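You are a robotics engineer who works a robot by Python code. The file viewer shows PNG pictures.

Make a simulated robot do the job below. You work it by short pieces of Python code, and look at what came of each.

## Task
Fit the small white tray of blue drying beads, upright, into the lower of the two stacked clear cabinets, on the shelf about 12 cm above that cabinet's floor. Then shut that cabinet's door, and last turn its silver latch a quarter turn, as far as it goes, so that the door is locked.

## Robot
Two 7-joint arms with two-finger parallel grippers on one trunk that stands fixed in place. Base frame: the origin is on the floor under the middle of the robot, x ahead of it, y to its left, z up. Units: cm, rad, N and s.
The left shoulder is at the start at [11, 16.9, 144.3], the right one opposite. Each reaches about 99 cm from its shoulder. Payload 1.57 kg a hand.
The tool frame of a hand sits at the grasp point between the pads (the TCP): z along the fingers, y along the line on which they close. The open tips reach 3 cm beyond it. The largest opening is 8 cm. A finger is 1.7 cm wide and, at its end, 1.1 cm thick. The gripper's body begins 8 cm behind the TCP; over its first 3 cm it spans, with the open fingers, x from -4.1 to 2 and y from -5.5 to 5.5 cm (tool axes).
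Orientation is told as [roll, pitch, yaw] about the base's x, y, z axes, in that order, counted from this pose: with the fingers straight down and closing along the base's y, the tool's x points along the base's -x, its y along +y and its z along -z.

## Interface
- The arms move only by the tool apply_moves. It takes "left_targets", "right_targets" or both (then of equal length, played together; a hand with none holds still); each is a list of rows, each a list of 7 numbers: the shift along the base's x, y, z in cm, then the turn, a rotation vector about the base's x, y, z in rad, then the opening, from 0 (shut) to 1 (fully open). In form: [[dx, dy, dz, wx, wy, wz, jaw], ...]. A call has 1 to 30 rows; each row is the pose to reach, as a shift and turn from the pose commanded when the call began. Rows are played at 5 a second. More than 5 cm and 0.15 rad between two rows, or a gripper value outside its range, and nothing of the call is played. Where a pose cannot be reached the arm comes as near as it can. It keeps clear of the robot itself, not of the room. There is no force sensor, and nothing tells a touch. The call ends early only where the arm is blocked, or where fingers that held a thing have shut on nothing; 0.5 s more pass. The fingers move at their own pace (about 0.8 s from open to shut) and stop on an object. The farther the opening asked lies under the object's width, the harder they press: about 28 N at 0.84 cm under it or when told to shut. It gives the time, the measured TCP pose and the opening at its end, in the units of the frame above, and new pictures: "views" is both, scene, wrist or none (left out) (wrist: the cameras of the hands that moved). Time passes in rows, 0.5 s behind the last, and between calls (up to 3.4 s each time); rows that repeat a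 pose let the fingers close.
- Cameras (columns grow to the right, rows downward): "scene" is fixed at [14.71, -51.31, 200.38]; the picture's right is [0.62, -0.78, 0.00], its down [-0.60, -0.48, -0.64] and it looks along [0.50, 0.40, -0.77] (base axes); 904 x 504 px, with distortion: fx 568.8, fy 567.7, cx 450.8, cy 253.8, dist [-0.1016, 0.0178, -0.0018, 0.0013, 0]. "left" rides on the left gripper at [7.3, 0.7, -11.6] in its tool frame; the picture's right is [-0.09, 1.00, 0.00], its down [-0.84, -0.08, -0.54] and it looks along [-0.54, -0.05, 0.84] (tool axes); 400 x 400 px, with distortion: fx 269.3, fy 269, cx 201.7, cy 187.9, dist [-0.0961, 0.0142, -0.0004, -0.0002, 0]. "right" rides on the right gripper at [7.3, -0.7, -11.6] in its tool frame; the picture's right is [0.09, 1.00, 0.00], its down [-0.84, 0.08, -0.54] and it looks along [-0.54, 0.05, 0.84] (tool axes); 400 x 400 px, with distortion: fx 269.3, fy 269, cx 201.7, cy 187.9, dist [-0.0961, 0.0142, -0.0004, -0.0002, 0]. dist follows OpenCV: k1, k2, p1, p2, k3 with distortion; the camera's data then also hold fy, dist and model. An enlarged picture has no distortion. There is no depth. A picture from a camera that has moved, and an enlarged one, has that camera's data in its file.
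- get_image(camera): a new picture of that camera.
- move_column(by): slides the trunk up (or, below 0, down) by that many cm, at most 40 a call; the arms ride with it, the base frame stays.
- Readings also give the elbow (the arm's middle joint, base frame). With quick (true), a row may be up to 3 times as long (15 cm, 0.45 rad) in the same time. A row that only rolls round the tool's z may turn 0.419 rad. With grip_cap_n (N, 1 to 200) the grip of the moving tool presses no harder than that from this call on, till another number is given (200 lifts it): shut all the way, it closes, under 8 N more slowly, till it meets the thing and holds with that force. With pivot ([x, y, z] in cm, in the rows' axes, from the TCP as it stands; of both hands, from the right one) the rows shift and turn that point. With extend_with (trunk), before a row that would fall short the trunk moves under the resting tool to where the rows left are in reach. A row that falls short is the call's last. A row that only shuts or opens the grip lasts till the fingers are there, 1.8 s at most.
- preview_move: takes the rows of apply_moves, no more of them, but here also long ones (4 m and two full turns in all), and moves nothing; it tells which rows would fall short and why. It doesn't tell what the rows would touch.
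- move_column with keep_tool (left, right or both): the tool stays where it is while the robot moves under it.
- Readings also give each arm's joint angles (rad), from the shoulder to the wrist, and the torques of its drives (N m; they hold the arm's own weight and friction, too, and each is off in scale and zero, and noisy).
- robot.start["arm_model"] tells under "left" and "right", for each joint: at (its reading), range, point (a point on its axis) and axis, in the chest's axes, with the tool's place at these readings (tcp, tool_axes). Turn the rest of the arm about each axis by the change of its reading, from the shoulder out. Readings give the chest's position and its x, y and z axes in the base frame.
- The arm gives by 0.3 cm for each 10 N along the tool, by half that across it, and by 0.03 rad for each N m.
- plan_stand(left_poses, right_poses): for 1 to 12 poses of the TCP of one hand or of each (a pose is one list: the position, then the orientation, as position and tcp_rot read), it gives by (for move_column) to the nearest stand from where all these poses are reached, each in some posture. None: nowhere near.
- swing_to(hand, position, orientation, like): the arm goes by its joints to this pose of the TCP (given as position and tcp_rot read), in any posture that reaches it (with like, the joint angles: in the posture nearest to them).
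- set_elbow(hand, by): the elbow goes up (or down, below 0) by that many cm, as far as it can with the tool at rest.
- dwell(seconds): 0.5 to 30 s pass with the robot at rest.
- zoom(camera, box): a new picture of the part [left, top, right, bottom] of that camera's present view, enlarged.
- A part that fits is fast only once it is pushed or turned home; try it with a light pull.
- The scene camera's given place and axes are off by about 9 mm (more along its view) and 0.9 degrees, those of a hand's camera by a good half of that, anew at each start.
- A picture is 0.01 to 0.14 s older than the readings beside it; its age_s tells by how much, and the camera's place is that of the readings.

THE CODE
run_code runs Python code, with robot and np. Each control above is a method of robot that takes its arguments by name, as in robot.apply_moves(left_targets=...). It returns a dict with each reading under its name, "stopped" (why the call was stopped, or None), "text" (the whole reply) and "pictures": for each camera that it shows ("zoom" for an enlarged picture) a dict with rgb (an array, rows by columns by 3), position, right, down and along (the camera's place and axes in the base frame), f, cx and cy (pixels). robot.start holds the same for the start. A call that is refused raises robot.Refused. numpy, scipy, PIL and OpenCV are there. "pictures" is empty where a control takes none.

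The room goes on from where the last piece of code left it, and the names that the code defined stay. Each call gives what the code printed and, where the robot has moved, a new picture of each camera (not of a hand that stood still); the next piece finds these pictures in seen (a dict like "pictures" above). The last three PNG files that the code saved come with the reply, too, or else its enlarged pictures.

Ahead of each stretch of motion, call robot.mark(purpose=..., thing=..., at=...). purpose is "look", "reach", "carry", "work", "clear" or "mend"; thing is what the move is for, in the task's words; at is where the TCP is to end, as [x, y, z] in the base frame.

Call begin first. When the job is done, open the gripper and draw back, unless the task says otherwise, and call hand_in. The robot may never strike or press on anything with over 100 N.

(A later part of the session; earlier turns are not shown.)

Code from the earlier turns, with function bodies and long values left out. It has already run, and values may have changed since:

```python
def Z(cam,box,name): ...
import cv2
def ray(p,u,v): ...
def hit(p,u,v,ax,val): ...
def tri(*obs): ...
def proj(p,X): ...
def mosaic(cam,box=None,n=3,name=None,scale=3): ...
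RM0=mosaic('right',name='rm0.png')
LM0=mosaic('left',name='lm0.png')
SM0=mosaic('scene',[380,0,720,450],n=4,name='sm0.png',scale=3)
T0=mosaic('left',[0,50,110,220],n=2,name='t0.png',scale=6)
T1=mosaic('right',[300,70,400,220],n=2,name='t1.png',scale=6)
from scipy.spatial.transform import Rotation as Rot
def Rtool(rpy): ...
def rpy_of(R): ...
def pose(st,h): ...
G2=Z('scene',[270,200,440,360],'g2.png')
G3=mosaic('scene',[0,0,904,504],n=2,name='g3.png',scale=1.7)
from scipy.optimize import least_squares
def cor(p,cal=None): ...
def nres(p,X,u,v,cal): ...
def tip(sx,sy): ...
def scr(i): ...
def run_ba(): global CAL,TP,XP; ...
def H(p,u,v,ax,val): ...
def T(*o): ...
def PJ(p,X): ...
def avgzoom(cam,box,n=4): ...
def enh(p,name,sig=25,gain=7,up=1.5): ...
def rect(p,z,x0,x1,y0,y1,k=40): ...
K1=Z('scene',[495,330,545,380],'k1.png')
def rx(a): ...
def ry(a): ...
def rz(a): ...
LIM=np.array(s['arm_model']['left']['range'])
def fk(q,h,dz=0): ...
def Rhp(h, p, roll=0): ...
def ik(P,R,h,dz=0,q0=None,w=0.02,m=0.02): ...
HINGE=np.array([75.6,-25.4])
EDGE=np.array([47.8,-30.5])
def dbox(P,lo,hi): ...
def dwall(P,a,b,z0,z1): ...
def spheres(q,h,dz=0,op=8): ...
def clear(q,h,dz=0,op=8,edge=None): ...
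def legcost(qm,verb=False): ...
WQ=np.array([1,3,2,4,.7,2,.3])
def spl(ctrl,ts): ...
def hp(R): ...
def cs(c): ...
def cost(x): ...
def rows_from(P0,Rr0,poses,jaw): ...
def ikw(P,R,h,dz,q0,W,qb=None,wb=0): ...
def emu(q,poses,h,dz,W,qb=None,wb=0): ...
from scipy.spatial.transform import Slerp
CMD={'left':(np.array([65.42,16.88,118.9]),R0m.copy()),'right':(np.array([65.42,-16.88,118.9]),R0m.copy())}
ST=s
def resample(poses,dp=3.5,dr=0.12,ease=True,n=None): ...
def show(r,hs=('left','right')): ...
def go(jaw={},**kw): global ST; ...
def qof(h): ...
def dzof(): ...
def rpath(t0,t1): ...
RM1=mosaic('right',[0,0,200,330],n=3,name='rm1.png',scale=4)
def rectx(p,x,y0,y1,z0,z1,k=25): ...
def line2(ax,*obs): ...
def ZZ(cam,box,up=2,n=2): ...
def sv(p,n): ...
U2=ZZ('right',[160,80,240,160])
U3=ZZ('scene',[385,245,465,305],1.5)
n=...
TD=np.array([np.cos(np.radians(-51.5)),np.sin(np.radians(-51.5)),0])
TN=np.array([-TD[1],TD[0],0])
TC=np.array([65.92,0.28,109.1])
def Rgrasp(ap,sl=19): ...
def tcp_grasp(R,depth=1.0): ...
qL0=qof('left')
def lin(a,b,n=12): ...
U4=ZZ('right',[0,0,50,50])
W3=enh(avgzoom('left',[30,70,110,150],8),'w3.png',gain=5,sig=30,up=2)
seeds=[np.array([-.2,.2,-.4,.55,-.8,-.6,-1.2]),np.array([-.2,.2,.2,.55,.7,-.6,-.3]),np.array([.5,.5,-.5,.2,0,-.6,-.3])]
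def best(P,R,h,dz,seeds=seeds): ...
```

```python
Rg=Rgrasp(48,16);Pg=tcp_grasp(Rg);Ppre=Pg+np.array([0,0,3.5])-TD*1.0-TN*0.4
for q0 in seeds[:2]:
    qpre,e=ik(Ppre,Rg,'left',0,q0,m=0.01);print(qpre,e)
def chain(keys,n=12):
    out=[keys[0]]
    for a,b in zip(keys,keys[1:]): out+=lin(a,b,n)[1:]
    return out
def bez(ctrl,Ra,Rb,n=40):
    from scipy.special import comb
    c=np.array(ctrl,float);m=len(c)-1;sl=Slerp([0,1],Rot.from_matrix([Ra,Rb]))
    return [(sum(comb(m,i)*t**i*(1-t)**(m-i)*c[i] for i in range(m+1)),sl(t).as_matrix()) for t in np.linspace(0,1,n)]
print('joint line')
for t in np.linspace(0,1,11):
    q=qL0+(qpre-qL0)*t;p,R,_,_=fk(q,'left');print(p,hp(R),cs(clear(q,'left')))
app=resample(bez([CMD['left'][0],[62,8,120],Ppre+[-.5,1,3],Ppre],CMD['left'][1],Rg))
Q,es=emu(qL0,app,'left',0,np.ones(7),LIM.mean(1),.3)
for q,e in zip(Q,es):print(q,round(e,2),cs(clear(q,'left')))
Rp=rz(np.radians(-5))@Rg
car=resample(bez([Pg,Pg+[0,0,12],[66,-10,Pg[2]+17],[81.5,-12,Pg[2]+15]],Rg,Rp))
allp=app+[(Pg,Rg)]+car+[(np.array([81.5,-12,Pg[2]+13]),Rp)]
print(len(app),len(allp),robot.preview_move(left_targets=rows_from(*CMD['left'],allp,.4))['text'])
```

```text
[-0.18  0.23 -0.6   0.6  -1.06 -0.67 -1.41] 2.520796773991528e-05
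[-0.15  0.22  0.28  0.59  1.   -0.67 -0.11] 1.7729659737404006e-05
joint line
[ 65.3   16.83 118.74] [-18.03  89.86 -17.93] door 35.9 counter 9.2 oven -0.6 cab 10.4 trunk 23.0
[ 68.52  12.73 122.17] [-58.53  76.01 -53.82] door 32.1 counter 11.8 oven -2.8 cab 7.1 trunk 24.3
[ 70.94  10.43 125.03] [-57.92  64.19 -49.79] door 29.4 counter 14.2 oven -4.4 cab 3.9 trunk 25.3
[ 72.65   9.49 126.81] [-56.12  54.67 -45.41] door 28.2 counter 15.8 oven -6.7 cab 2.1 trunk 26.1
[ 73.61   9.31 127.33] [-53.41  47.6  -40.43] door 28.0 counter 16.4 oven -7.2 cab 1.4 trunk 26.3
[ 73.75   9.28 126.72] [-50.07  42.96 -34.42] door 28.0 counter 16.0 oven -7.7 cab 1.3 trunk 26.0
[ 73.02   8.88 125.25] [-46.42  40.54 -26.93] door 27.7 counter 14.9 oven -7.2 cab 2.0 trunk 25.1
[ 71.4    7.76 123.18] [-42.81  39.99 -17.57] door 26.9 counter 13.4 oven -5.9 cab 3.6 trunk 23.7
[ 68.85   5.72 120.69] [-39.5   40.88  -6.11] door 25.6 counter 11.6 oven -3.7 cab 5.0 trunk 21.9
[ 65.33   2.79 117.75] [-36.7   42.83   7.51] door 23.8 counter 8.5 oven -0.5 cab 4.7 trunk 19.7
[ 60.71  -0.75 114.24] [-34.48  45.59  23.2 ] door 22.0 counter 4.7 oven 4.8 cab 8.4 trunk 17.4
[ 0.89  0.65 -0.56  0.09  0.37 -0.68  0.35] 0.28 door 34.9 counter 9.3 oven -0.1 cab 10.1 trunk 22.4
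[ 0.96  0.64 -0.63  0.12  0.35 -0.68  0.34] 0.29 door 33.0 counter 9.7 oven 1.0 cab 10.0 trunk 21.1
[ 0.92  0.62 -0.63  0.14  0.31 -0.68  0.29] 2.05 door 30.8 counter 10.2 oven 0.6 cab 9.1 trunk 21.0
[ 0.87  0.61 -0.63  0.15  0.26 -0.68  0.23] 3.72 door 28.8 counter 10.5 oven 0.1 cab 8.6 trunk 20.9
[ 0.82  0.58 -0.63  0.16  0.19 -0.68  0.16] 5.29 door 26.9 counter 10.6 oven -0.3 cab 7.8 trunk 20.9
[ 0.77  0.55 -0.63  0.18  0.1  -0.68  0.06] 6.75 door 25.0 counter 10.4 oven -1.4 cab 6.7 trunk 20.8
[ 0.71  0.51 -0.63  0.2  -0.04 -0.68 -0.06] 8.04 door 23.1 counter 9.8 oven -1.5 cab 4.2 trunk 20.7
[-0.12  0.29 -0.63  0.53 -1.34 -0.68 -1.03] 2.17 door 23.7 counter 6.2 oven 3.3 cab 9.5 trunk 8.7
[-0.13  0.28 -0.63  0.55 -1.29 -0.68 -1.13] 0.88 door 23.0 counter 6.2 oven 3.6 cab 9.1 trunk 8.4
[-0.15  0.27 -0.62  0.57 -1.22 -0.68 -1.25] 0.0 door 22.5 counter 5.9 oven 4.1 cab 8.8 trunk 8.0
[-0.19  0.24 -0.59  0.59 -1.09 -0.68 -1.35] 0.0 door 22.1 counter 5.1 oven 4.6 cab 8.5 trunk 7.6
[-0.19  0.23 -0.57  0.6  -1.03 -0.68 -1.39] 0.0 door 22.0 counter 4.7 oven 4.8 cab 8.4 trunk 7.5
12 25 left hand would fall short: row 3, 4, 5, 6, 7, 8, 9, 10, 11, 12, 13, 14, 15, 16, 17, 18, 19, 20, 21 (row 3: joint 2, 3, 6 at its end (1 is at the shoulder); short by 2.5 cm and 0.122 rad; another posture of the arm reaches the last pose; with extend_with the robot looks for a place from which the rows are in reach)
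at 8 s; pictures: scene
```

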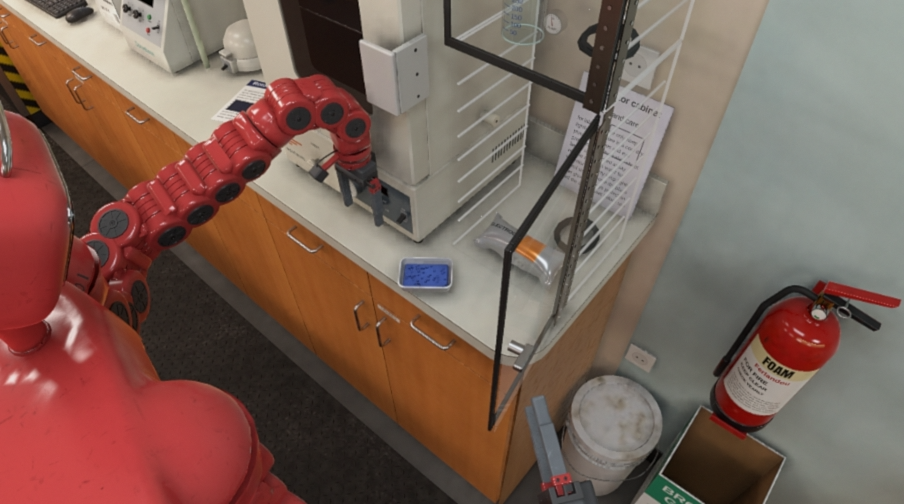

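```python
def clearL(q,h,dz=0,op=8,edge=None):
    C,r=spheres(q,h,dz,op)
    return {'door':(dwall(C,HINGE,EDGE if edge is None else edge,106,154.5)-r-.6).min(),
     'counter':(dbox(C,[61,-30,0],[120,200,106.5])-r).min(),
     'tray':(dbox(C,[60,-6,106],[72,6.5,109.1])-r).min(),
     'oven':min((dbox(C,[70.5,6,106],[120,60,175])-r).min(),(dbox(C,[68,9,109],[72,30,117])-r).min(),(dbox(C,[68.5,6.5,141],[78,20,155])-r).min()),
     'cab':min((dwall(C,[76.3,2],[101,2],106,200)-r-.5).min(),(dwall(C,[76.3,-25],[101,-25],106,200)-r-.5).min(),(dbox(C,[77.6,-25,106],[101,2,119.5])-r).min(),(dbox(C,[75,-25,153],[101,2,200])-r).min()),
     'trunk':(dbox(C[8:],[-15,-16,90],[16,16,180])-r[8:]).min()}
def optpath(h,dz,qa,Pb,Rb,qb0,want,nc=5,op=lambda t:8,init=None,nfev=60,mg=.02):
    c0=clearL(qa,h,dz,op(0));tsl=np.linspace(0,1,20)
    def cost(x):
        ctrl=np.vstack([qa,x.reshape(-1,7)]);Q=spl(ctrl,tsl);res=[];Ps=[];Rs=[]
        for t,q in zip(tsl,Q):
            c=clearL(q,h,dz,op(t));res+=[1.5*max(0,min(want[k],c0[k]+15*t)-v) for k,v in c.items() if k in want];p,R,_,_=fk(q,h,dz);Ps.append(p);Rs.append(R)
        Ps=np.array(Ps);Rs=np.array(Rs)
        return np.concatenate([res,(1.5*WQ*np.diff(Q,axis=0)).ravel(),(6*WQ*np.diff(Q,2,axis=0)).ravel(),0.3*np.diff(Ps,axis=0).ravel(),0.4*np.diff(Ps,2,axis=0).ravel(),3.5*np.diff(Rs,axis=0).ravel(),5*(Ps[-1]-Pb),100*(Rs[-1]-Rb).ravel()])
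    x0=np.array([qa+(qb0-qa)*t for t in np.linspace(0,1,nc+1)[1:]]) if init is None else init
    lo=np.tile(LIM[:,0]+mg,nc);hi=np.tile(LIM[:,1]-mg,nc)
    so=least_squares(cost,np.clip(x0.ravel(),lo+1e-3,hi-1e-3),bounds=(lo,hi),max_nfev=nfev)
    return np.vstack([qa,so.x.reshape(-1,7)]),so.cost
want={'oven':3.5,'cab':4,'tray':2,'counter':4,'trunk':9,'door':5}
opf=lambda t:max(3,8-12*t)
CL,c=optpath('left',0,qL0,Ppre,Rg,qpre,want,op=opf);print(c)
for t in np.linspace(0,1,16):
    q=spl(CL,t);p,R,_,_=fk(q,'left');print(round(t,2),q,p.round(1),hp(R).round(0),cs(clearL(q,'left',0,opf(t))))
```

```text
8.282265986099839
0.0 [ 0.83  0.65 -0.52  0.07  0.37 -0.68  0.34] [ 65.3  16.8 118.7] [-18.  90. -18.] door 35.9 counter 8.9 tray 8.2 oven -1.0 cab 11.3 trunk 23.0
0.07 [ 0.97  0.61 -0.53  0.12  0.53 -0.67  0.33] [ 65.4  16.1 119.9] [-75.  75. -74.] door 36.3 counter 9.1 tray 9.8 oven 1.2 cab 12.7 trunk 23.3
0.13 [ 1.07  0.56 -0.54  0.15  0.65 -0.67  0.33] [ 65.   15.  121.1] [-77.  61. -75.] door 35.6 counter 9.8 tray 11.5 oven 1.4 cab 12.5 trunk 23.5
0.2 [ 1.12  0.5  -0.54  0.18  0.74 -0.66  0.32] [ 64.6  14.1 122.5] [-77.  47. -75.] door 35.1 counter 11.0 tray 11.8 oven 2.0 cab 12.6 trunk 23.5
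0.27 [ 1.12  0.43 -0.53  0.21  0.81 -0.66  0.3 ] [ 64.3  13.3 123.7] [-77.  34. -74.] door 34.9 counter 12.4 tray 11.8 oven 3.0 cab 12.7 trunk 23.1
0.33 [ 1.09  0.38 -0.5   0.24  0.87 -0.66  0.27] [ 64.3  12.7 124.5] [-77.  24. -72.] door 34.7 counter 13.7 tray 12.2 oven 3.5 cab 12.6 trunk 22.4
0.4 [ 1.02  0.33 -0.46  0.28  0.93 -0.66  0.21] [ 64.3  12.  124.8] [-75.  17. -68.] door 34.3 counter 14.5 tray 12.6 oven 3.4 cab 12.3 trunk 21.6
0.47 [ 0.91  0.3  -0.41  0.31  0.98 -0.66  0.15] [ 64.4  10.9 124.5] [-74.  13. -62.] door 33.4 counter 14.5 tray 12.3 oven 3.4 cab 11.3 trunk 20.9
0.53 [ 0.79  0.28 -0.35  0.35  1.03 -0.66  0.08] [ 64.2   9.5 123.6] [-73.  13. -55.] door 32.0 counter 13.8 tray 11.3 oven 3.4 cab 10.5 trunk 20.2
0.6 [ 0.65  0.27 -0.27  0.39  1.07 -0.66  0.02] [ 63.9   7.8 122.4] [-71.  15. -47.] door 30.3 counter 12.7 tray 10.1 oven 3.5 cab 9.8 trunk 19.7
0.67 [ 0.51  0.26 -0.18  0.43  1.1  -0.66 -0.03] [ 63.4   6.  121. ] [-69.  20. -38.] door 28.6 counter 11.4 tray 8.8 oven 3.5 cab 9.6 trunk 19.3
0.73 [ 0.37  0.25 -0.09  0.47  1.12 -0.66 -0.06] [ 62.9   4.5 119.6] [-65.  26. -29.] door 27.2 counter 10.1 tray 7.5 oven 4.0 cab 9.6 trunk 19.0
0.8 [ 0.24  0.25  0.01  0.51  1.12 -0.66 -0.08] [ 62.4   3.2 118.2] [-60.  32. -18.] door 26.0 counter 8.9 tray 6.3 oven 4.9 cab 9.8 trunk 18.8
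0.87 [ 0.11  0.24  0.11  0.54  1.11 -0.66 -0.08] [ 61.8   1.9 116.9] [-53.  38.  -6.] door 25.0 counter 7.8 tray 5.2 oven 6.1 cab 10.2 trunk 18.5
0.93 [-0.03  0.24  0.21  0.57  1.08 -0.66 -0.09] [ 61.3   0.7 115.6] [-44.  43.   8.] door 24.1 counter 6.3 tray 3.7 oven 7.0 cab 10.6 trunk 18.1
1.0 [-0.16  0.23  0.3   0.59  1.04 -0.66 -0.09] [ 60.7  -0.7 114.3] [-34.  46.  23.] door 23.2 counter 4.5 tray 1.9 oven 8.2 cab 11.3 trunk 17.6
at 8 s; pictures: none, as the robot has not moved
```

```python
want['oven']=4.5
CL,c=optpath('left',0,qL0,Ppre,Rg,qpre,want,op=opf,init=CL[1:],mg=.03);print(c)
CL2,c2=optpath('left',0,qL0,Ppre,Rg,np.array([-0.18,0.23,-0.6,0.6,-1.06,-0.66,-1.41]),want,op=opf);print(c2)
def topath(ctrl,h,dz,start,end,n=60):
    F=[fk(q,h,dz)[:2] for q in spl(ctrl,np.linspace(0,1,n))]
    d0=start[0]-F[0][0];d1=end[0]-F[-1][0];w0=Rot.from_matrix(start[1]@F[0][1].T).as_rotvec();w1=Rot.from_matrix(end[1]@F[-1][1].T).as_rotvec()
    return [(p+d0*(1-t)+d1*t,Rot.from_rotvec(w0*(1-t)+w1*t).as_matrix()@R) for (p,R),t in zip(F,np.linspace(0,1,n))]
Rp=rz(np.radians(-5))@Rg
car=resample(bez([Pg,Pg+[0,0,12],[68,-10,Pg[2]+17],[81.5,-12,Pg[2]+15]],Rg,Rp),dp=5,ease=False)
for C_ in(CL,CL2):
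    app=resample(topath(C_,'left',0,CMD['left'],(Ppre,Rg)),dr=0.135)
    print(len(app))
    for n,W,qb,wb in[('unit',np.ones(7),None,0),('range',1/np.ptp(LIM,axis=1),LIM.mean(1),.5)]:
        Q,es=emu(qL0,app,'left',0,W,qb,wb);print(n,es.max().round(2),Q[-1],{k:round(min(clearL(q,'left',0,4)[k] for q in Q[2:]),1) for k in want})
    allp=app+[(Pg,Rg)]+car+[(np.array([81.5,-12,Pg[2]+13]),Rp)]
    allp=allp if len(allp)<=30 else app[1::2]+allp[len(app):]
    print(len(allp),robot.preview_move(left_targets=rows_from(*CMD['left'],allp,.4))['text'])
    for p,R in app[::2]:print('   ',p.round(1),hp(R).round(0))
```

```text
9.781282480920819
12.033293266871024
25
unit 0.0 [-0.15  0.22  0.25  0.59  0.96 -0.68 -0.13] {'oven': np.float64(1.0), 'cab': np.float64(10.2), 'tray': np.float64(1.7), 'counter': np.float64(4.4), 'trunk': np.float64(17.3), 'door': np.float64(22.9)}
range 0.0 [-0.15  0.22  0.25  0.59  0.96 -0.68 -0.13] {'oven': np.float64(1.0), 'cab': np.float64(10.2), 'tray': np.float64(1.7), 'counter': np.float64(4.4), 'trunk': np.float64(17.3), 'door': np.float64(22.9)}
21 every row is in reach
    [ 65.6  16.8 119.2] [-73.  86. -73.]
    [ 65.6  16.3 120.1] [-76.  71. -75.]
    [ 65.2  15.6 121.2] [-77.  57. -77.]
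    [ 64.7  14.9 122.5] [-77.  42. -78.]
    [ 64.3  14.4 124. ] [-77.  27. -78.]
    [ 63.9  13.7 125.1] [-75.  13. -75.]
    [ 63.5  11.3 124.6] [-73.   6. -63.]
    [ 62.8   7.9 122.8] [-72.  11. -49.]
    [ 62.2   5.4 120.9] [-69.  19. -37.]
    [ 61.8   3.6 119.1] [-64.  28. -24.]
    [ 61.4   2.1 117.4] [-56.  36.  -9.]
    [ 61.1   0.6 115.6] [-44.  43.   8.]
    [ 60.7  -0.8 114.2] [-34.  46.  23.]
15
unit 0.08 [-0.19  0.23 -0.57  0.6  -1.03 -0.68 -1.39] {'oven': np.float64(0.9), 'cab': np.float64(5.2), 'tray': np.float64(1.7), 'counter': np.float64(4.4), 'trunk': np.float64(7.5), 'door': np.float64(15.3)}
range 0.08 [-0.19  0.23 -0.57  0.6  -1.03 -0.68 -1.39] {'oven': np.float64(0.9), 'cab': np.float64(5.2), 'tray': np.float64(1.7), 'counter': np.float64(4.4), 'trunk': np.float64(7.5), 'door': np.float64(15.3)}
24 every row is in reach
    [ 65.4  15.3 118.4] [23. 89. 23.]
    [ 65.1   9.  116.8] [26. 86. 27.]
    [ 64.7   2.6 115.7] [27. 82. 31.]
    [ 66.2  -2.9 114.9] [15. 75. 28.]
    [ 68.2  -4.2 114.7] [ 0. 68. 26.]
    [ 67.6  -3.5 114.8] [-17.  62.  21.]
    [ 64.3  -2.1 114.7] [-30.  53.  20.]
    [ 60.7  -0.8 114.2] [-34.  46.  23.]
at 8 s; pictures: scene
```

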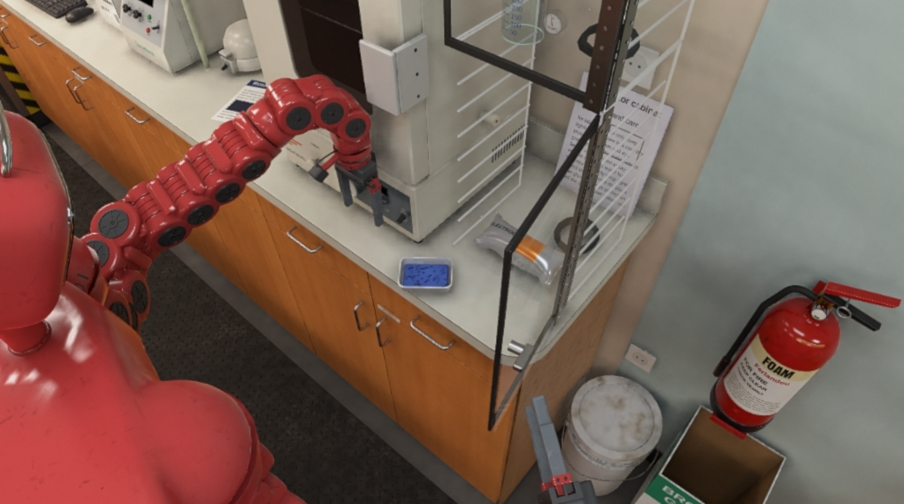

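```python
X,e=T((SM0,114,284),(RM1,685,1126));print(X,e,H(SM0,57,343,1,X[1]),H(SM0,42,147,1,X[1]),T((SM0,102,556),(RM1,745,340)))
xf=H(G3,668,85,1,X[1])[0];print(xf,H(G3,610,63,0,xf))
app=resample(topath(CL2,'left',0,CMD['left'],(Ppre,Rg)),dp=3,dr=0.11)
jw=np.maximum(0.33,1-np.arange(1,len(app)+1)*0.09)
Q,es=emu(qL0,app,'left',0,np.ones(7))
for q,e,j,(p,R) in zip(Q,es,jw,app):print(q,round(e,2),p,cs(clearL(q,'left',0,8*j)))
car=resample(bez([Pg,Pg+[0,0,9],[68,-10,Pg[2]+17],[81.5,-12,Pg[2]+15]],Rg,Rp),dp=2.5)
Q2,es=emu(Q[-1],[(Pg,Rg)]+car,'left',0,np.ones(7))
for q,e,(p,R) in zip(Q2,es,[(Pg,Rg)]+car):print(q,round(e,2),p,cs(clearL(q,'left',0,.3)))
print(robot.preview_move(left_targets=rows_from(*CMD['left'],app[-1::-2][::-1]+[(Pg,Rg)]+car,.4))['text'])
```

```text
[ 72.57   5.7  145.46] [0.03, 0.03] [ 67.83   5.7  144.22] [ 68.1    5.7  155.65] (array([ 71.24,   7.17, 125.32]), [0.08, 0.08])
67.86915909506772 [ 67.87  13.06 155.09]
[ 0.81  0.65 -0.52  0.08  0.35 -0.68  0.36] 0.12 [ 65.41  15.49 118.41] door 34.5 counter 8.5 tray 7.3 oven -0.8 cab 10.3 trunk 22.9
[ 0.8   0.65 -0.55  0.08  0.34 -0.67  0.42] 0.0 [ 65.3   12.66 117.58] door 31.7 counter 7.7 tray 5.5 oven -0.1 cab 8.7 trunk 22.4
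[ 0.77  0.65 -0.57  0.08  0.32 -0.66  0.48] 0.0 [ 65.11   9.79 116.91] door 28.8 counter 7.0 tray 4.4 oven 0.6 cab 7.7 trunk 22.0
[ 0.73  0.65 -0.59  0.08  0.3  -0.65  0.53] 0.0 [ 64.89   6.9  116.37] door 25.9 counter 6.5 tray 3.9 oven 1.4 cab 7.5 trunk 21.6
[ 0.68  0.65 -0.6   0.07  0.26 -0.64  0.57] 0.0 [ 64.74   3.98 115.93] door 23.0 counter 6.0 tray 3.4 oven 2.4 cab 7.9 trunk 21.4
[ 0.62  0.65 -0.61  0.07  0.22 -0.63  0.58] 0.0 [ 64.83   1.06 115.55] door 20.0 counter 5.6 tray 3.0 oven 3.0 cab 8.0 trunk 21.1
[ 0.57  0.65 -0.62  0.06  0.16 -0.6   0.56] 0.0 [ 65.47  -1.62 115.16] door 17.3 counter 5.2 tray 2.6 oven 4.4 cab 7.8 trunk 20.8
[ 0.55  0.65 -0.63  0.05  0.12 -0.58  0.49] 0.0 [ 66.47  -3.17 114.88] door 15.9 counter 4.9 tray 2.3 oven 5.2 cab 7.5 trunk 20.4
[ 0.49  0.53 -0.63  0.13 -0.24 -0.63  0.32] 0.0 [ 67.45  -3.98 114.74] door 15.3 counter 4.8 tray 2.2 oven 5.4 cab 6.9 trunk 20.0
[ 0.43  0.46 -0.63  0.19 -0.5  -0.65  0.1 ] 0.0 [ 68.18  -4.21 114.71] door 15.5 counter 4.7 tray 2.1 oven 5.2 cab 6.2 trunk 18.9
[ 0.35  0.4  -0.63  0.25 -0.7  -0.66 -0.15] 0.0 [ 68.37  -3.98 114.71] door 16.4 counter 4.8 tray 2.2 oven 4.8 cab 5.9 trunk 17.4
[ 0.28  0.35 -0.63  0.31 -0.83 -0.66 -0.4 ] 0.0 [ 67.91  -3.64 114.77] door 17.7 counter 4.9 tray 2.3 oven 4.5 cab 6.0 trunk 15.7
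[ 0.19  0.31 -0.63  0.37 -0.93 -0.66 -0.63] 0.0 [ 66.95  -3.2  114.8 ] door 19.2 counter 4.9 tray 2.3 oven 4.5 cab 6.5 trunk 13.9
[ 0.1   0.28 -0.63  0.43 -0.99 -0.66 -0.86] 0.0 [ 65.58  -2.61 114.75] door 20.6 counter 4.9 tray 2.3 oven 5.1 cab 7.5 trunk 12.0
[-0.    0.26 -0.63  0.5  -1.04 -0.66 -1.09] 0.0 [ 63.87  -1.9  114.61] door 21.6 counter 4.8 tray 2.2 oven 6.4 cab 8.7 trunk 10.1
[-0.13  0.24 -0.59  0.57 -1.04 -0.67 -1.3 ] 0.0 [ 61.84  -1.13 114.39] door 22.7 counter 4.6 tray 2.0 oven 7.8 cab 10.4 trunk 8.3
[-0.19  0.23 -0.58  0.6  -1.03 -0.68 -1.4 ] 0.0 [ 60.71  -0.75 114.24] door 23.2 counter 4.5 tray 1.9 oven 8.4 cab 11.4 trunk 7.5
[-0.13  0.19 -0.62  0.58 -0.97 -0.63 -1.39] 0.0 [ 61.65  -1.29 110.74] door 23.1 counter 1.3 tray -1.3 oven 7.7 cab 11.7 trunk 6.5
[-0.13  0.21 -0.61  0.58 -0.98 -0.64 -1.38] 0.0 [ 61.69  -1.34 111.93] door 23.0 counter 2.5 tray -0.1 oven 8.0 cab 11.6 trunk 7.0
[-0.13  0.23 -0.6   0.57 -1.   -0.66 -1.35] 0.0 [ 61.99  -1.72 114.27] door 22.6 counter 4.9 tray 2.3 oven 8.4 cab 11.5 trunk 7.9
[-0.1   0.25 -0.61  0.55 -1.   -0.67 -1.31] 0.0 [ 62.59  -2.4  116.47] door 21.8 counter 7.1 tray 4.5 oven 8.0 cab 11.1 trunk 8.9
[-0.05  0.27 -0.62  0.53 -0.98 -0.68 -1.24] 0.0 [ 63.47  -3.31 118.49] door 20.7 counter 9.1 tray 6.5 oven 7.3 cab 10.7 trunk 9.9
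[ 0.02  0.29 -0.63  0.5  -0.91 -0.68 -1.15] 0.0 [ 64.61  -4.37 120.3 ] door 19.5 counter 10.9 tray 8.3 oven 6.7 cab 10.0 trunk 11.2
[ 0.1   0.31 -0.63  0.46 -0.81 -0.68 -1.03] 0.0 [ 66.    -5.5  121.88] door 18.1 counter 12.5 tray 9.9 oven 6.1 cab 8.7 trunk 12.8
[ 0.19  0.34 -0.62  0.41 -0.67 -0.67 -0.9 ] 0.0 [ 67.6   -6.66 123.22] door 16.7 counter 13.8 tray 11.4 oven 5.7 cab 7.4 trunk 14.8
[ 0.26  0.37 -0.58  0.37 -0.48 -0.65 -0.76] 0.0 [ 69.4  -7.8 124.3] door 15.2 counter 14.9 tray 12.7 oven 5.7 cab 6.1 trunk 17.1
[ 0.28  0.41 -0.53  0.33 -0.28 -0.63 -0.65] 0.0 [ 71.37  -8.86 125.12] door 13.8 counter 15.7 tray 13.7 oven 5.4 cab 5.0 trunk 19.5
[ 0.28  0.45 -0.46  0.28 -0.1  -0.59 -0.57] 0.0 [ 73.49  -9.81 125.67] door 12.6 counter 16.3 tray 14.7 oven 4.0 cab 4.2 trunk 21.5
[ 0.25  0.49 -0.4   0.23  0.04 -0.55 -0.53] 0.0 [ 75.71 -10.63 125.98] door 11.7 counter 16.6 tray 15.7 oven 3.2 cab 3.8 trunk 23.2
[ 0.2   0.54 -0.34  0.16  0.16 -0.5  -0.54] 0.0 [ 78.   -11.3  126.04] door 11.3 counter 16.6 tray 16.7 oven 2.8 cab 3.6 trunk 24.5
[ 0.11  0.58 -0.27  0.09  0.26 -0.44 -0.6 ] 0.0 [ 80.33 -11.81 125.89] door 11.5 counter 16.5 tray 17.7 oven 1.4 cab 2.2 trunk 25.4
[ 0.03  0.61 -0.21  0.04  0.31 -0.41 -0.66] 0.0 [ 81.5  -12.   125.74] door 11.8 counter 16.3 tray 17.8 oven 1.0 cab 1.2 trunk 25.6
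every row is in reach
at 8 s; pictures: scene
```

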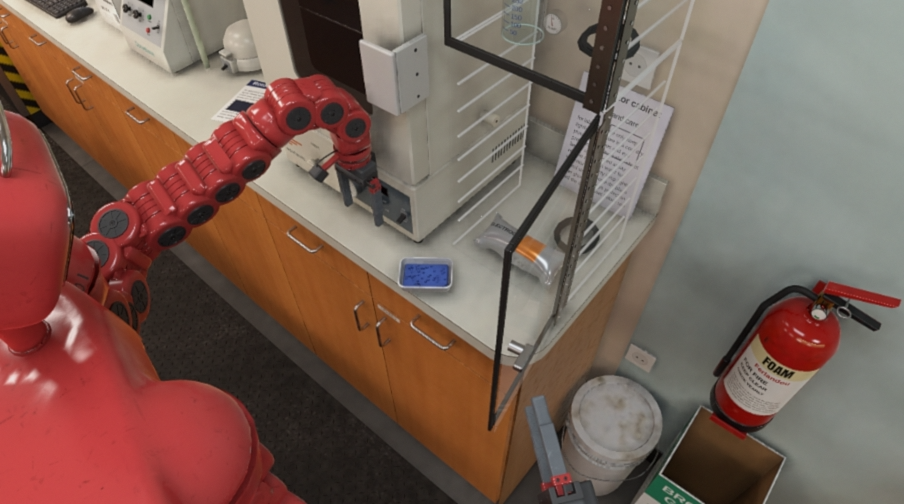

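```python
def clearL(q,h,dz=0,op=8,edge=None):
    C,r=spheres(q,h,dz,op);C=C+[0.15,0,0.15]
    return {'door':(dwall(C,HINGE,EDGE if edge is None else edge,106,155)-r-.6).min(),
     'counter':(dbox(C,[61,-30,0],[120,200,106.5])-r).min(),
     'tray':(dbox(C,[60,-6,106],[72,6.5,109.1])-r).min(),
     'oven':min((dbox(C,[70.6,6.3,106],[120,60,175])-r).min(),(dbox(C,[68,9,109],[72,30,116])-r).min()),
     'handle':(dbox(C,[67.8,5.7,144],[76,13.1,155.7])-r).min(),
     'cab':min((dwall(C,[76.3,2],[101,2],106,200)-r-.5).min(),(dwall(C,[76.3,-25],[101,-25],106,200)-r-.5).min(),(dbox(C,[75,-25,153],[101,2,200])-r).min()),
     'shelf':(dbox(C,[77.6,-25,106],[101,2,119.5])-r).min(),
     'trunk':(dbox(C[8:],[-15,-16,90],[16,16,180])-r[8:]).min()}
print(cs(clearL(qL0,'left')))
want={'oven':3.5,'handle':4.5,'cab':4,'tray':2,'counter':4,'trunk':8,'door':5}
CL2,c2=optpath('left',0,qL0,Ppre,Rg,None,want,op=opf,init=CL2[1:],mg=.02);print(c2)
app=resample(topath(CL2,'left',0,CMD['left'],(Ppre,Rg)),dp=3,dr=0.11)
jw=np.maximum(0.33,1-np.arange(1,len(app)+1)*0.09)
for W,qb,wb in[(np.ones(7),None,0),(1/np.ptp(LIM,axis=1),LIM.mean(1),.7)]:
    Q,es=emu(qL0,app,'left',0,W,qb,wb)
    for q,e,j,(p,R) in zip(Q,es,jw,app):print(q,round(e,2),p,cs(clearL(q,'left',0,min(8,8*j+2))))
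    print()
for y,yaw in((-14,0),(-15.5,0),(-15,5),(-16,-5)):
    q,e=ik(np.array([81.5,y,125.5]),rz(np.radians(yaw))@Rg,'left',0,Q2[-1]);print(y,yaw,q,round(e,2),cs(clearL(q,'left',0,2)))
```

```text
door 35.9 counter 9.1 tray 8.4 oven 0.9 handle 1.5 cab 11.2 shelf 14.7 trunk 23.2
9.49843385534836
[ 0.81  0.65 -0.52  0.08  0.35 -0.68  0.37] 0.31 [ 65.31  15.52 118.47] door 34.6 counter 8.6 tray 7.2 oven 0.8 handle 1.6 cab 10.2 shelf 13.8 trunk 23.1
[ 0.78  0.65 -0.54  0.08  0.35 -0.68  0.44] 0.0 [ 65.03  12.79 117.65] door 31.9 counter 8.0 tray 5.6 oven 1.0 handle 1.7 cab 8.6 shelf 12.7 trunk 22.8
[ 0.75  0.65 -0.55  0.07  0.34 -0.67  0.5 ] 0.0 [ 64.65  10.05 116.88] door 29.2 counter 7.2 tray 4.6 oven 1.4 handle 1.9 cab 7.6 shelf 11.7 trunk 22.5
[ 0.72  0.65 -0.57  0.07  0.33 -0.66  0.56] 0.0 [ 64.22   7.31 116.19] door 26.5 counter 6.5 tray 3.9 oven 2.0 handle 2.5 cab 7.4 shelf 11.1 trunk 22.1
[ 0.69  0.65 -0.59  0.07  0.31 -0.65  0.61] 0.0 [ 63.85   4.54 115.58] door 23.8 counter 5.8 tray 3.2 oven 2.7 handle 3.3 cab 7.9 shelf 11.3 trunk 21.8
[ 0.64  0.65 -0.6   0.06  0.27 -0.64  0.64] 0.0 [ 63.81   1.72 115.12] door 20.9 counter 5.3 tray 2.7 oven 3.4 handle 4.4 cab 8.4 shelf 11.6 trunk 21.5
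[ 0.59  0.65 -0.61  0.06  0.22 -0.61  0.6 ] 0.0 [ 64.65  -0.56 114.93] door 18.5 counter 5.1 tray 2.5 oven 4.0 handle 5.9 cab 8.0 shelf 11.1 trunk 21.2
[ 0.58  0.65 -0.62  0.06  0.18 -0.59  0.54] 0.0 [ 65.82  -1.83 114.79] door 17.3 counter 4.9 tray 2.3 oven 4.3 handle 6.8 cab 7.3 shelf 9.6 trunk 20.9
[ 0.57  0.61 -0.63  0.08  0.05 -0.59  0.45] 0.0 [ 66.98  -2.69 114.65] door 16.6 counter 4.8 tray 2.2 oven 4.3 handle 7.4 cab 6.4 shelf 8.0 trunk 20.8
[ 0.52  0.51 -0.63  0.15 -0.27 -0.63  0.26] 0.0 [ 67.98  -3.19 114.55] door 16.4 counter 4.7 tray 2.1 oven 4.3 handle 8.4 cab 5.3 shelf 6.7 trunk 20.2
[ 0.45  0.44 -0.63  0.21 -0.51 -0.65  0.04] 0.0 [ 68.62  -3.3  114.49] door 16.8 counter 4.6 tray 2.0 oven 4.0 handle 9.0 cab 4.5 shelf 5.7 trunk 19.0
[ 0.37  0.38 -0.63  0.27 -0.7  -0.66 -0.21] 0.0 [ 68.62  -3.12 114.45] door 17.6 counter 4.6 tray 2.0 oven 3.7 handle 9.5 cab 4.2 shelf 5.4 trunk 17.4
[ 0.28  0.34 -0.63  0.33 -0.84 -0.66 -0.44] 0.0 [ 67.95  -2.9  114.54] door 18.8 counter 4.7 tray 2.1 oven 3.7 handle 10.6 cab 4.6 shelf 5.8 trunk 15.6
[ 0.18  0.3  -0.63  0.39 -0.94 -0.66 -0.67] 0.0 [ 66.76  -2.62 114.61] door 19.7 counter 4.8 tray 2.2 oven 4.3 handle 12.3 cab 5.4 shelf 6.7 trunk 13.7
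[ 0.08  0.27 -0.63  0.45 -1.01 -0.66 -0.9 ] 0.0 [ 65.21  -2.19 114.56] door 20.4 counter 4.8 tray 2.2 oven 5.3 handle 14.1 cab 6.6 shelf 8.0 trunk 11.7
[-0.03  0.25 -0.62  0.51 -1.04 -0.66 -1.12] 0.0 [ 63.44  -1.66 114.43] door 21.3 counter 4.6 tray 2.0 oven 6.5 handle 15.9 cab 8.1 shelf 9.6 trunk 9.8
[-0.14  0.24 -0.59  0.57 -1.04 -0.67 -1.31] 0.0 [ 61.61  -1.06 114.28] door 22.3 counter 4.5 tray 1.9 oven 7.2 handle 18.1 cab 9.6 shelf 11.3 trunk 8.3
[-0.19  0.23 -0.57  0.6  -1.03 -0.68 -1.39] 0.0 [ 60.71  -0.75 114.24] door 22.7 counter 4.5 tray 1.8 oven 7.6 handle 19.4 cab 10.4 shelf 12.1 trunk 7.6

[ 0.81  0.65 -0.52  0.08  0.35 -0.68  0.37] 0.31 [ 65.31  15.52 118.47] door 34.6 counter 8.6 tray 7.2 oven 0.8 handle 1.6 cab 10.2 shelf 13.8 trunk 23.1
[ 0.78  0.64 -0.53  0.08  0.34 -0.68  0.44] 0.0 [ 65.03  12.79 117.65] door 31.9 counter 8.0 tray 5.6 oven 1.0 handle 1.7 cab 8.6 shelf 12.7 trunk 22.9
[ 0.74  0.63 -0.55  0.09  0.3  -0.68  0.5 ] 0.0 [ 64.65  10.05 116.88] door 29.2 counter 7.2 tray 4.6 oven 1.4 handle 2.0 cab 7.6 shelf 11.7 trunk 22.6
[ 0.71  0.62 -0.57  0.09  0.26 -0.68  0.56] 0.0 [ 64.22   7.31 116.19] door 26.5 counter 6.5 tray 3.9 oven 2.0 handle 2.6 cab 7.4 shelf 11.1 trunk 22.3
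[ 0.66  0.61 -0.58  0.1   0.2  -0.68  0.61] 0.0 [ 63.85   4.54 115.58] door 23.8 counter 5.8 tray 3.2 oven 2.7 handle 3.5 cab 7.9 shelf 11.3 trunk 22.0
[ 0.6   0.59 -0.59  0.11  0.11 -0.68  0.62] 0.0 [ 63.81   1.72 115.12] door 20.9 counter 5.3 tray 2.7 oven 3.4 handle 4.6 cab 8.4 shelf 11.6 trunk 21.7
[ 0.54  0.56 -0.6   0.13 -0.03 -0.68  0.56] 0.0 [ 64.65  -0.56 114.93] door 18.5 counter 5.1 tray 2.5 oven 4.0 handle 6.3 cab 8.0 shelf 11.1 trunk 21.3
[ 0.48  0.53 -0.59  0.15 -0.18 -0.68  0.44] 0.0 [ 65.82  -1.83 114.79] door 17.3 counter 4.9 tray 2.3 oven 4.3 handle 7.4 cab 7.3 shelf 9.6 trunk 20.9
[ 0.43  0.49 -0.59  0.18 -0.33 -0.68  0.29] 0.0 [ 66.98  -2.69 114.65] door 16.6 counter 4.8 tray 2.2 oven 4.3 handle 8.3 cab 6.4 shelf 8.0 trunk 20.4
[ 0.36  0.45 -0.58  0.22 -0.48 -0.68  0.12] 0.0 [ 67.98  -3.19 114.55] door 16.4 counter 4.7 tray 2.1 oven 4.3 handle 8.8 cab 5.3 shelf 6.7 trunk 19.7
[ 0.28  0.41 -0.56  0.26 -0.62 -0.68 -0.08] 0.0 [ 68.62  -3.3  114.49] door 16.8 counter 4.6 tray 2.0 oven 4.0 handle 9.1 cab 4.5 shelf 5.7 trunk 18.8
[ 0.2   0.37 -0.54  0.31 -0.71 -0.68 -0.29] 0.0 [ 68.62  -3.12 114.45] door 17.6 counter 4.6 tray 2.0 oven 3.7 handle 9.6 cab 4.2 shelf 5.4 trunk 17.6
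[ 0.14  0.34 -0.54  0.36 -0.79 -0.68 -0.49] 0.0 [ 67.95  -2.9  114.54] door 18.8 counter 4.7 tray 2.1 oven 3.7 handle 10.6 cab 4.6 shelf 5.8 trunk 16.1
[ 0.08  0.31 -0.55  0.41 -0.86 -0.68 -0.69] 0.0 [ 66.76  -2.62 114.61] door 19.7 counter 4.8 tray 2.2 oven 4.3 handle 12.3 cab 5.4 shelf 6.7 trunk 14.3
[ 0.01  0.28 -0.56  0.47 -0.93 -0.68 -0.89] 0.0 [ 65.21  -2.19 114.56] door 20.4 counter 4.8 tray 2.2 oven 5.3 handle 14.1 cab 6.6 shelf 8.0 trunk 12.4
[-0.07  0.26 -0.57  0.52 -0.98 -0.68 -1.1 ] 0.0 [ 63.44  -1.66 114.43] door 21.3 counter 4.6 tray 2.0 oven 6.5 handle 15.9 cab 8.1 shelf 9.6 trunk 10.4
[-0.15  0.24 -0.57  0.57 -1.01 -0.68 -1.3 ] 0.0 [ 61.61  -1.06 114.28] door 22.3 counter 4.5 tray 1.9 oven 7.2 handle 18.1 cab 9.6 shelf 11.3 trunk 8.5
[-0.19  0.23 -0.57  0.6  -1.03 -0.68 -1.39] 0.0 [ 60.71  -0.75 114.24] door 22.7 counter 4.5 tray 1.8 oven 7.6 handle 19.4 cab 10.4 shelf 12.1 trunk 7.6

-14 0 [-0.04  0.61 -0.21  0.03  0.2  -0.39 -0.53] 0.0 door 9.1 counter 16.0 tray 17.8 oven 5.0 handle 3.3 cab 3.7 shelf 3.0 trunk 25.2
-15.5 0 [-0.15  0.62 -0.15  0.02  0.19 -0.39 -0.54] 0.0 door 7.6 counter 16.0 tray 17.8 oven 6.3 handle 4.7 cab 4.9 shelf 3.0 trunk 24.9
-15 5 [-0.09  0.62 -0.2   0.03  0.11 -0.39 -0.39] 0.0 door 7.4 counter 16.0 tray 17.8 oven 7.3 handle 5.6 cab 5.8 shelf 3.0 trunk 24.6
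-16 -5 [-0.36  0.63  0.    0.    0.25 -0.39 -0.75] 0.0 door 7.8 counter 16.0 tray 17.8 oven 5.5 handle 4.1 cab 4.1 shelf 3.0 trunk 24.9
at 8 s; pictures: none, as the robot has not moved
```

```python
pv=robot.preview_move(left_targets=rows_from(*CMD['left'],app+[(Pg,Rg)],.4))['text'];print(pv)
if pv.startswith('every'):
    robot.mark(purpose='reach',thing='small white tray of blue drying beads',at=[float(v) for v in Pg])
    r=go(jaw=jw,left=app)
    print(cs(clearL(qof('left'),'left',dzof(),3)))
    V1=mosaic('left',[60,20,340,260],n=2,name='v1.png',scale=4);V1['cam']='left'
    V2=ZZ('scene',[360,220,480,320],1);sv(V2,'v2.png')
```

```text
every row is in reach
t 13.1 stopped None chest [0.22, -0.22, 136.31]
left [ 60.62  -0.64 114.23] [-34.86  45.86  22.97] grip 2.66 cmd err [-0.09  0.11 -0.01] [ 0.03  0.31 -0.22]
  q [-0.204, 0.229, -0.552, 0.606, -0.988, -0.691, -1.391] tau [-0.37, 9.0, -0.95, 0.1, 1.12, 0.6, -0.02]
door 23.3 counter 4.3 tray 1.7 oven 8.4 handle 19.7 cab 11.3 shelf 12.9 trunk 7.8
at 13 s; pictures: scene, left, v1.png, v2.png
```

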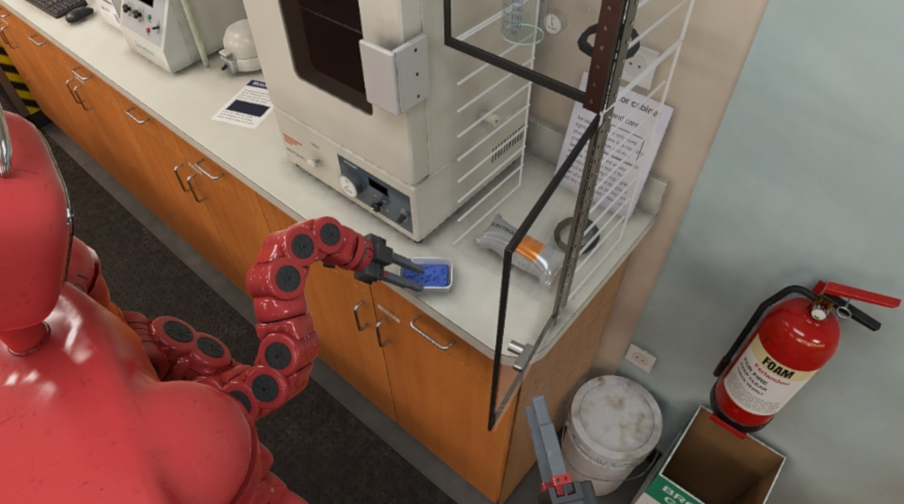

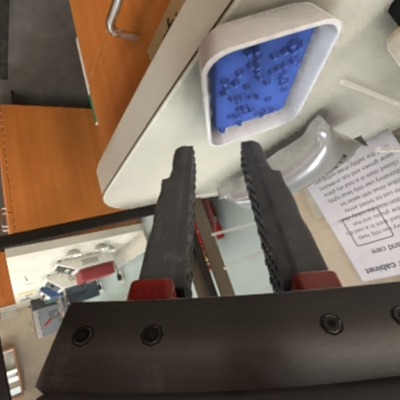

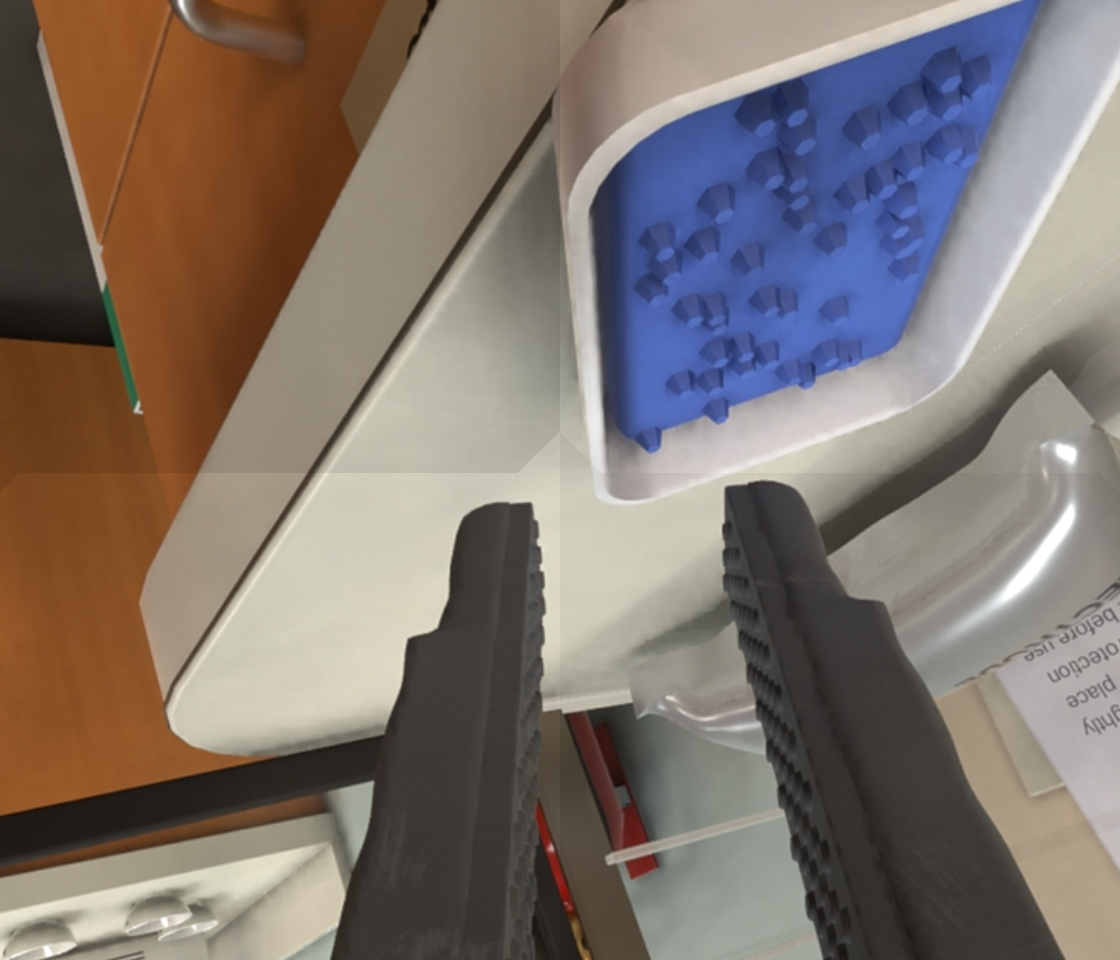

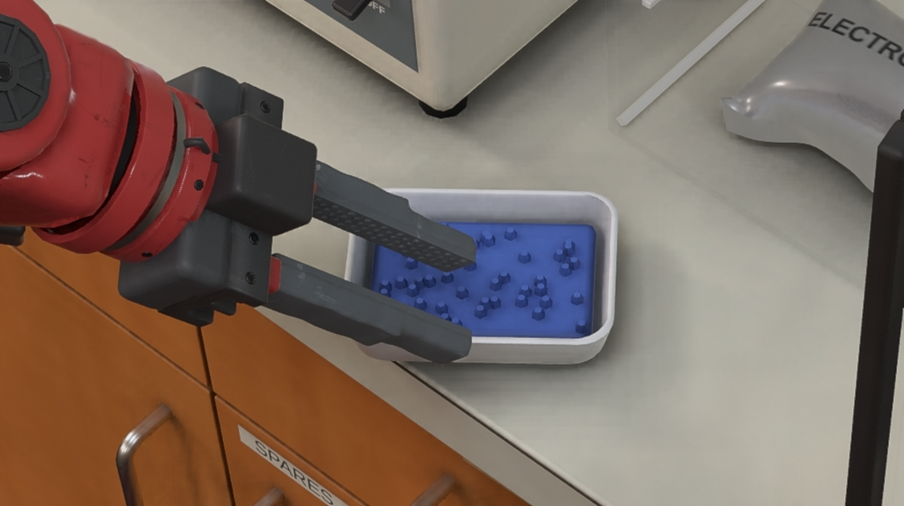

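```python
def rrect(hl,hw,rad,z,C=None,D=None,N=None,n=8):
    C=TC if C is None else C;D=TD if D is None else D;N=TN if N is None else N;out=[]
    for k,(a,b) in enumerate([(1,1),(-1,1),(-1,-1),(1,-1)]):
        for t in np.linspace(k*np.pi/2,(k+1)*np.pi/2,n):
            out.append(C+D*(a*(hl-rad)+rad*np.cos(t))+N*(b*(hw-rad)+rad*np.sin(t))+np.cross(D,N)*z)
    return np.array(out)
def draw(p,curves,name,closed=True):
    im=p['rgb'].copy()
    for c,col in curves: cv2.polylines(im,[(PJ(p,c)*16).astype(np.int32)],closed,col,1,cv2.LINE_AA,4)
    sv(im,name)
V3=mosaic('left',[180,0,350,165],n=3,scale=6);V3['cam']='left'
P_,R_=pose(ST,'left')
pads=[np.array([P_+R_@[x,y,z] for x,z in[(.77,3),(-.77,3),(-.85,0),(.85,0)]]) for y in(-1.33,1.33)]
draw(V3,[(rrect(5.5,4,1.2,0),(0,255,0)),(rrect(4.55,3.05,0.9,-2.6),(255,0,0)),(rrect(4.6,3.1,0.2,-1.13),(255,255,0))]+[(c,(0,255,255)) for c in pads],'v3.png')
c=cor(V3)['position']-TC;print(c@TD,c@TN,c[2],np.degrees(np.arctan2(-c@TN-4,c[2])))
V4=enh(avgzoom('left',[185,10,245,90],6),'v4.png',gain=3,sig=30,up=2)
draw(V2,[(c,(0,255,255)) for c in pads]+[(rrect(5.5,4,1.2,0),(0,255,0))],'v2.png')
```

```text
-15.572582428711717 -6.1423907551763355 8.861999884192784 13.590516251137156
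at 13 s; pictures: v3.png, v4.png, v2.png
```

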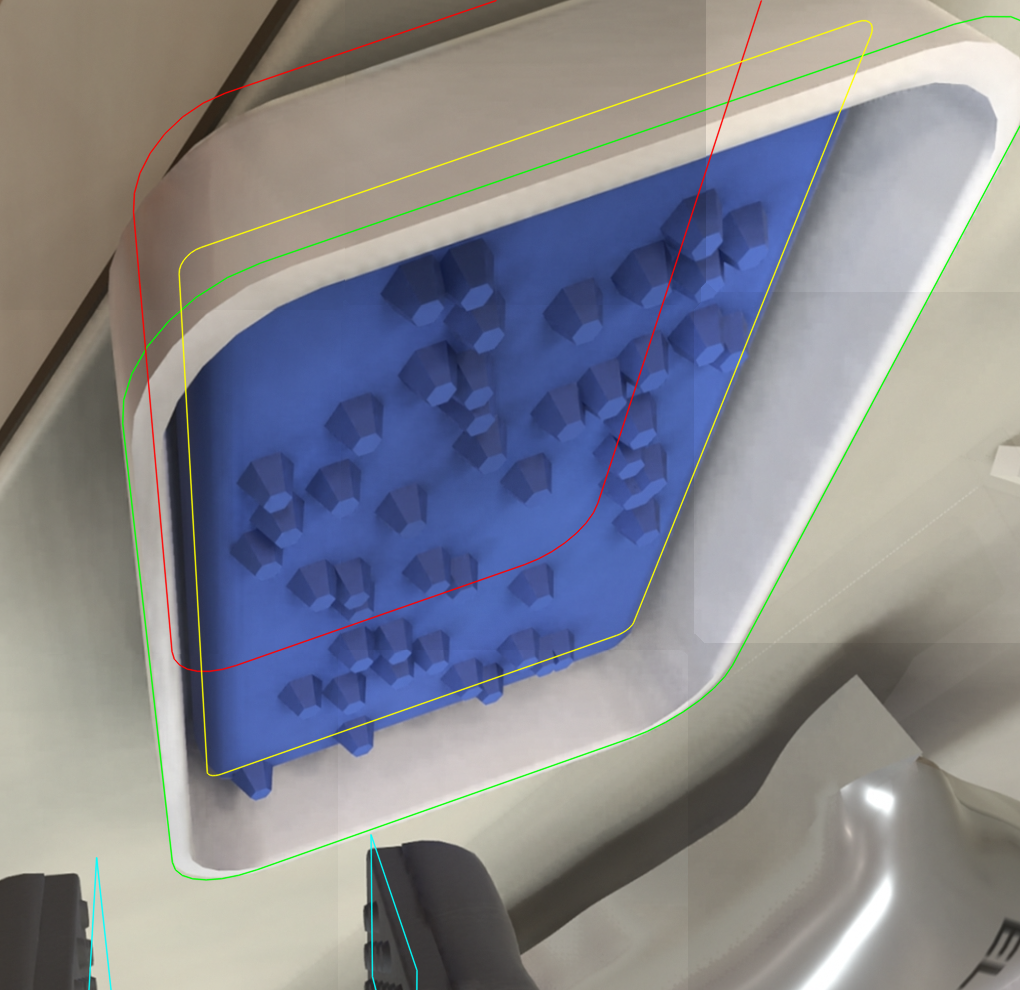

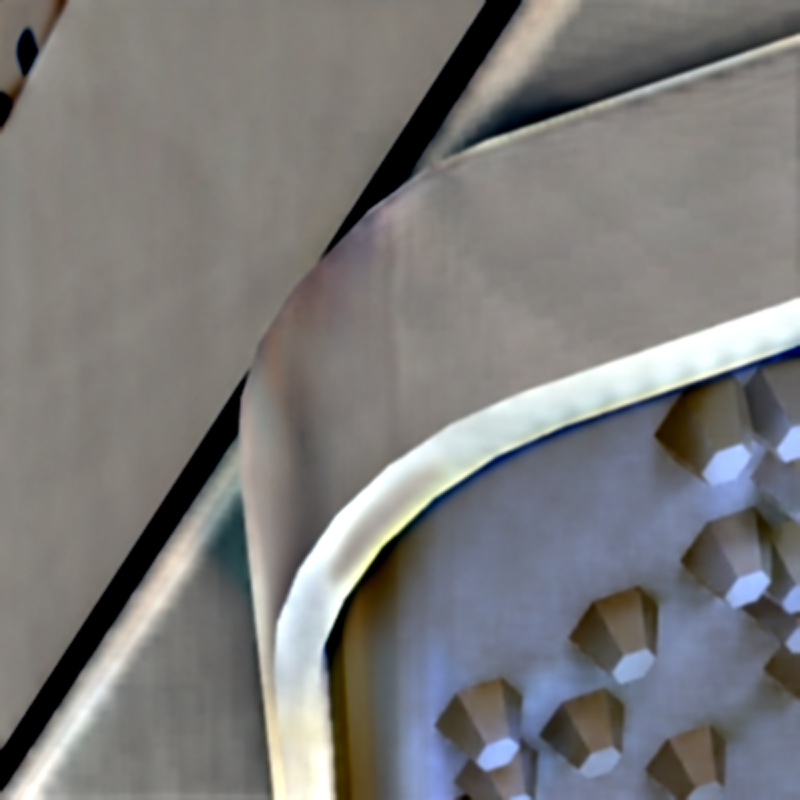

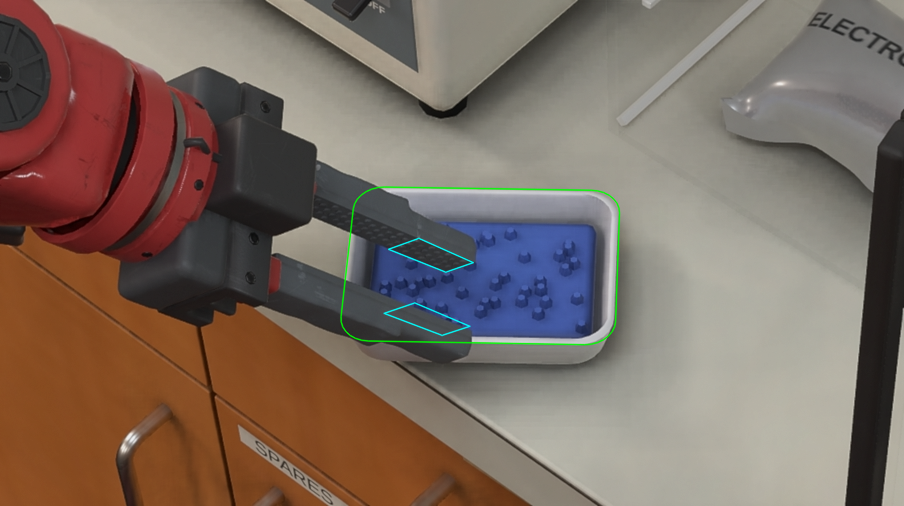

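```python
def prof(p,u,v,ax):
    o,d=ray(cor(p),u,v);o=o-TC
    return np.array([(o+d*(z-o[2])/d[2])@ax for z in(0,-1,-1.5,-2,-2.3,-2.6)])
print('rim L',prof(V4,275,680,TN),prof(V4,281,790,TN),prof(V3,172,850,TN),'inner',prof(V4,327,700,TN))
print('sil L',prof(V4,246,500,TN),prof(V4,262,700,TN),prof(V3,150,690,TN))
print('sil R0',prof(T1,400,243,TN));print('sil S',prof(U3,680,592,TN));print('sil R1',prof(U4,0,215,TN),'rim R1',prof(U4,170,215,TN),'rim S',prof(U3,680,543,TN))
print('AB: rim',prof(V4,700,333,TD),prof(U3,350,340,TD),prof(W3,330,288,TD),'\nsil L',prof(V4,700,70,TD),'sil L0',prof(W3,420,310,TD))
print('CD rim',prof(U3,1026,350,TD),prof(V3,450,803,TD))
print('counter edge',line2(1,(V1,400,335),(V1,260,570),(G2,212,0),(G2,590,262),(RM0,500,178),(LM0,140,232)))
print('beads',T((V3,368,439),(U3,533,437)),T((V3,541,595),(U3,795,318)),T((V3,260,792),(U3,939,493)))
```

```text
rim L [-3.94 -3.69 -3.57 -3.44 -3.37 -3.29] [-3.98 -3.73 -3.61 -3.49 -3.41 -3.34] [-3.98 -3.74 -3.61 -3.49 -3.42 -3.34] inner [-3.65 -3.37 -3.23 -3.09 -3.01 -2.92]
sil L [-3.99 -3.75 -3.63 -3.5  -3.43 -3.36] [-4.03 -3.79 -3.67 -3.55 -3.48 -3.41] [-4.03 -3.79 -3.67 -3.55 -3.48 -3.4 ]
sil R0 [-4.61 -4.02 -3.73 -3.43 -3.26 -3.08]
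sil S [-5.01 -4.27 -3.9  -3.53 -3.3  -3.08]
sil R1 [-8.26 -5.86 -4.67 -3.47 -2.75 -2.04] rim R1 [-4.3  -1.7  -0.4   0.9   1.68  2.46] rim S [-4.04 -3.29 -2.92 -2.54 -2.32 -2.09]
AB: rim [-5.35 -4.19 -3.62 -3.04 -2.69 -2.35] [-5.49 -5.65 -5.72 -5.8  -5.84 -5.89] [-5.58 -5.04 -4.77 -4.49 -4.33 -4.17] 
sil L [-6.86 -5.88 -5.38 -4.89 -4.6  -4.3 ] sil L0 [-5.98 -5.46 -5.2  -4.93 -4.78 -4.62]
CD rim [5.47 5.44 5.43 5.41 5.4  5.39] [ 5.56  7.95  9.14 10.33 11.05 11.77]
counter edge (array([ 61.42, 106.55]), array([ 0.06, -0.15,  0.18, -0.03, -0.03, -0.04]))
beads (array([ 63.17,   1.2 , 108.66]), [0.04, 0.04]) (array([ 67.72,  -0.42, 108.6 ]), [0.01, 0.01]) (array([ 66.48,  -4.58, 108.63]), [0.01, 0.01])
at 13 s; pictures: none, as the robot has not moved
```

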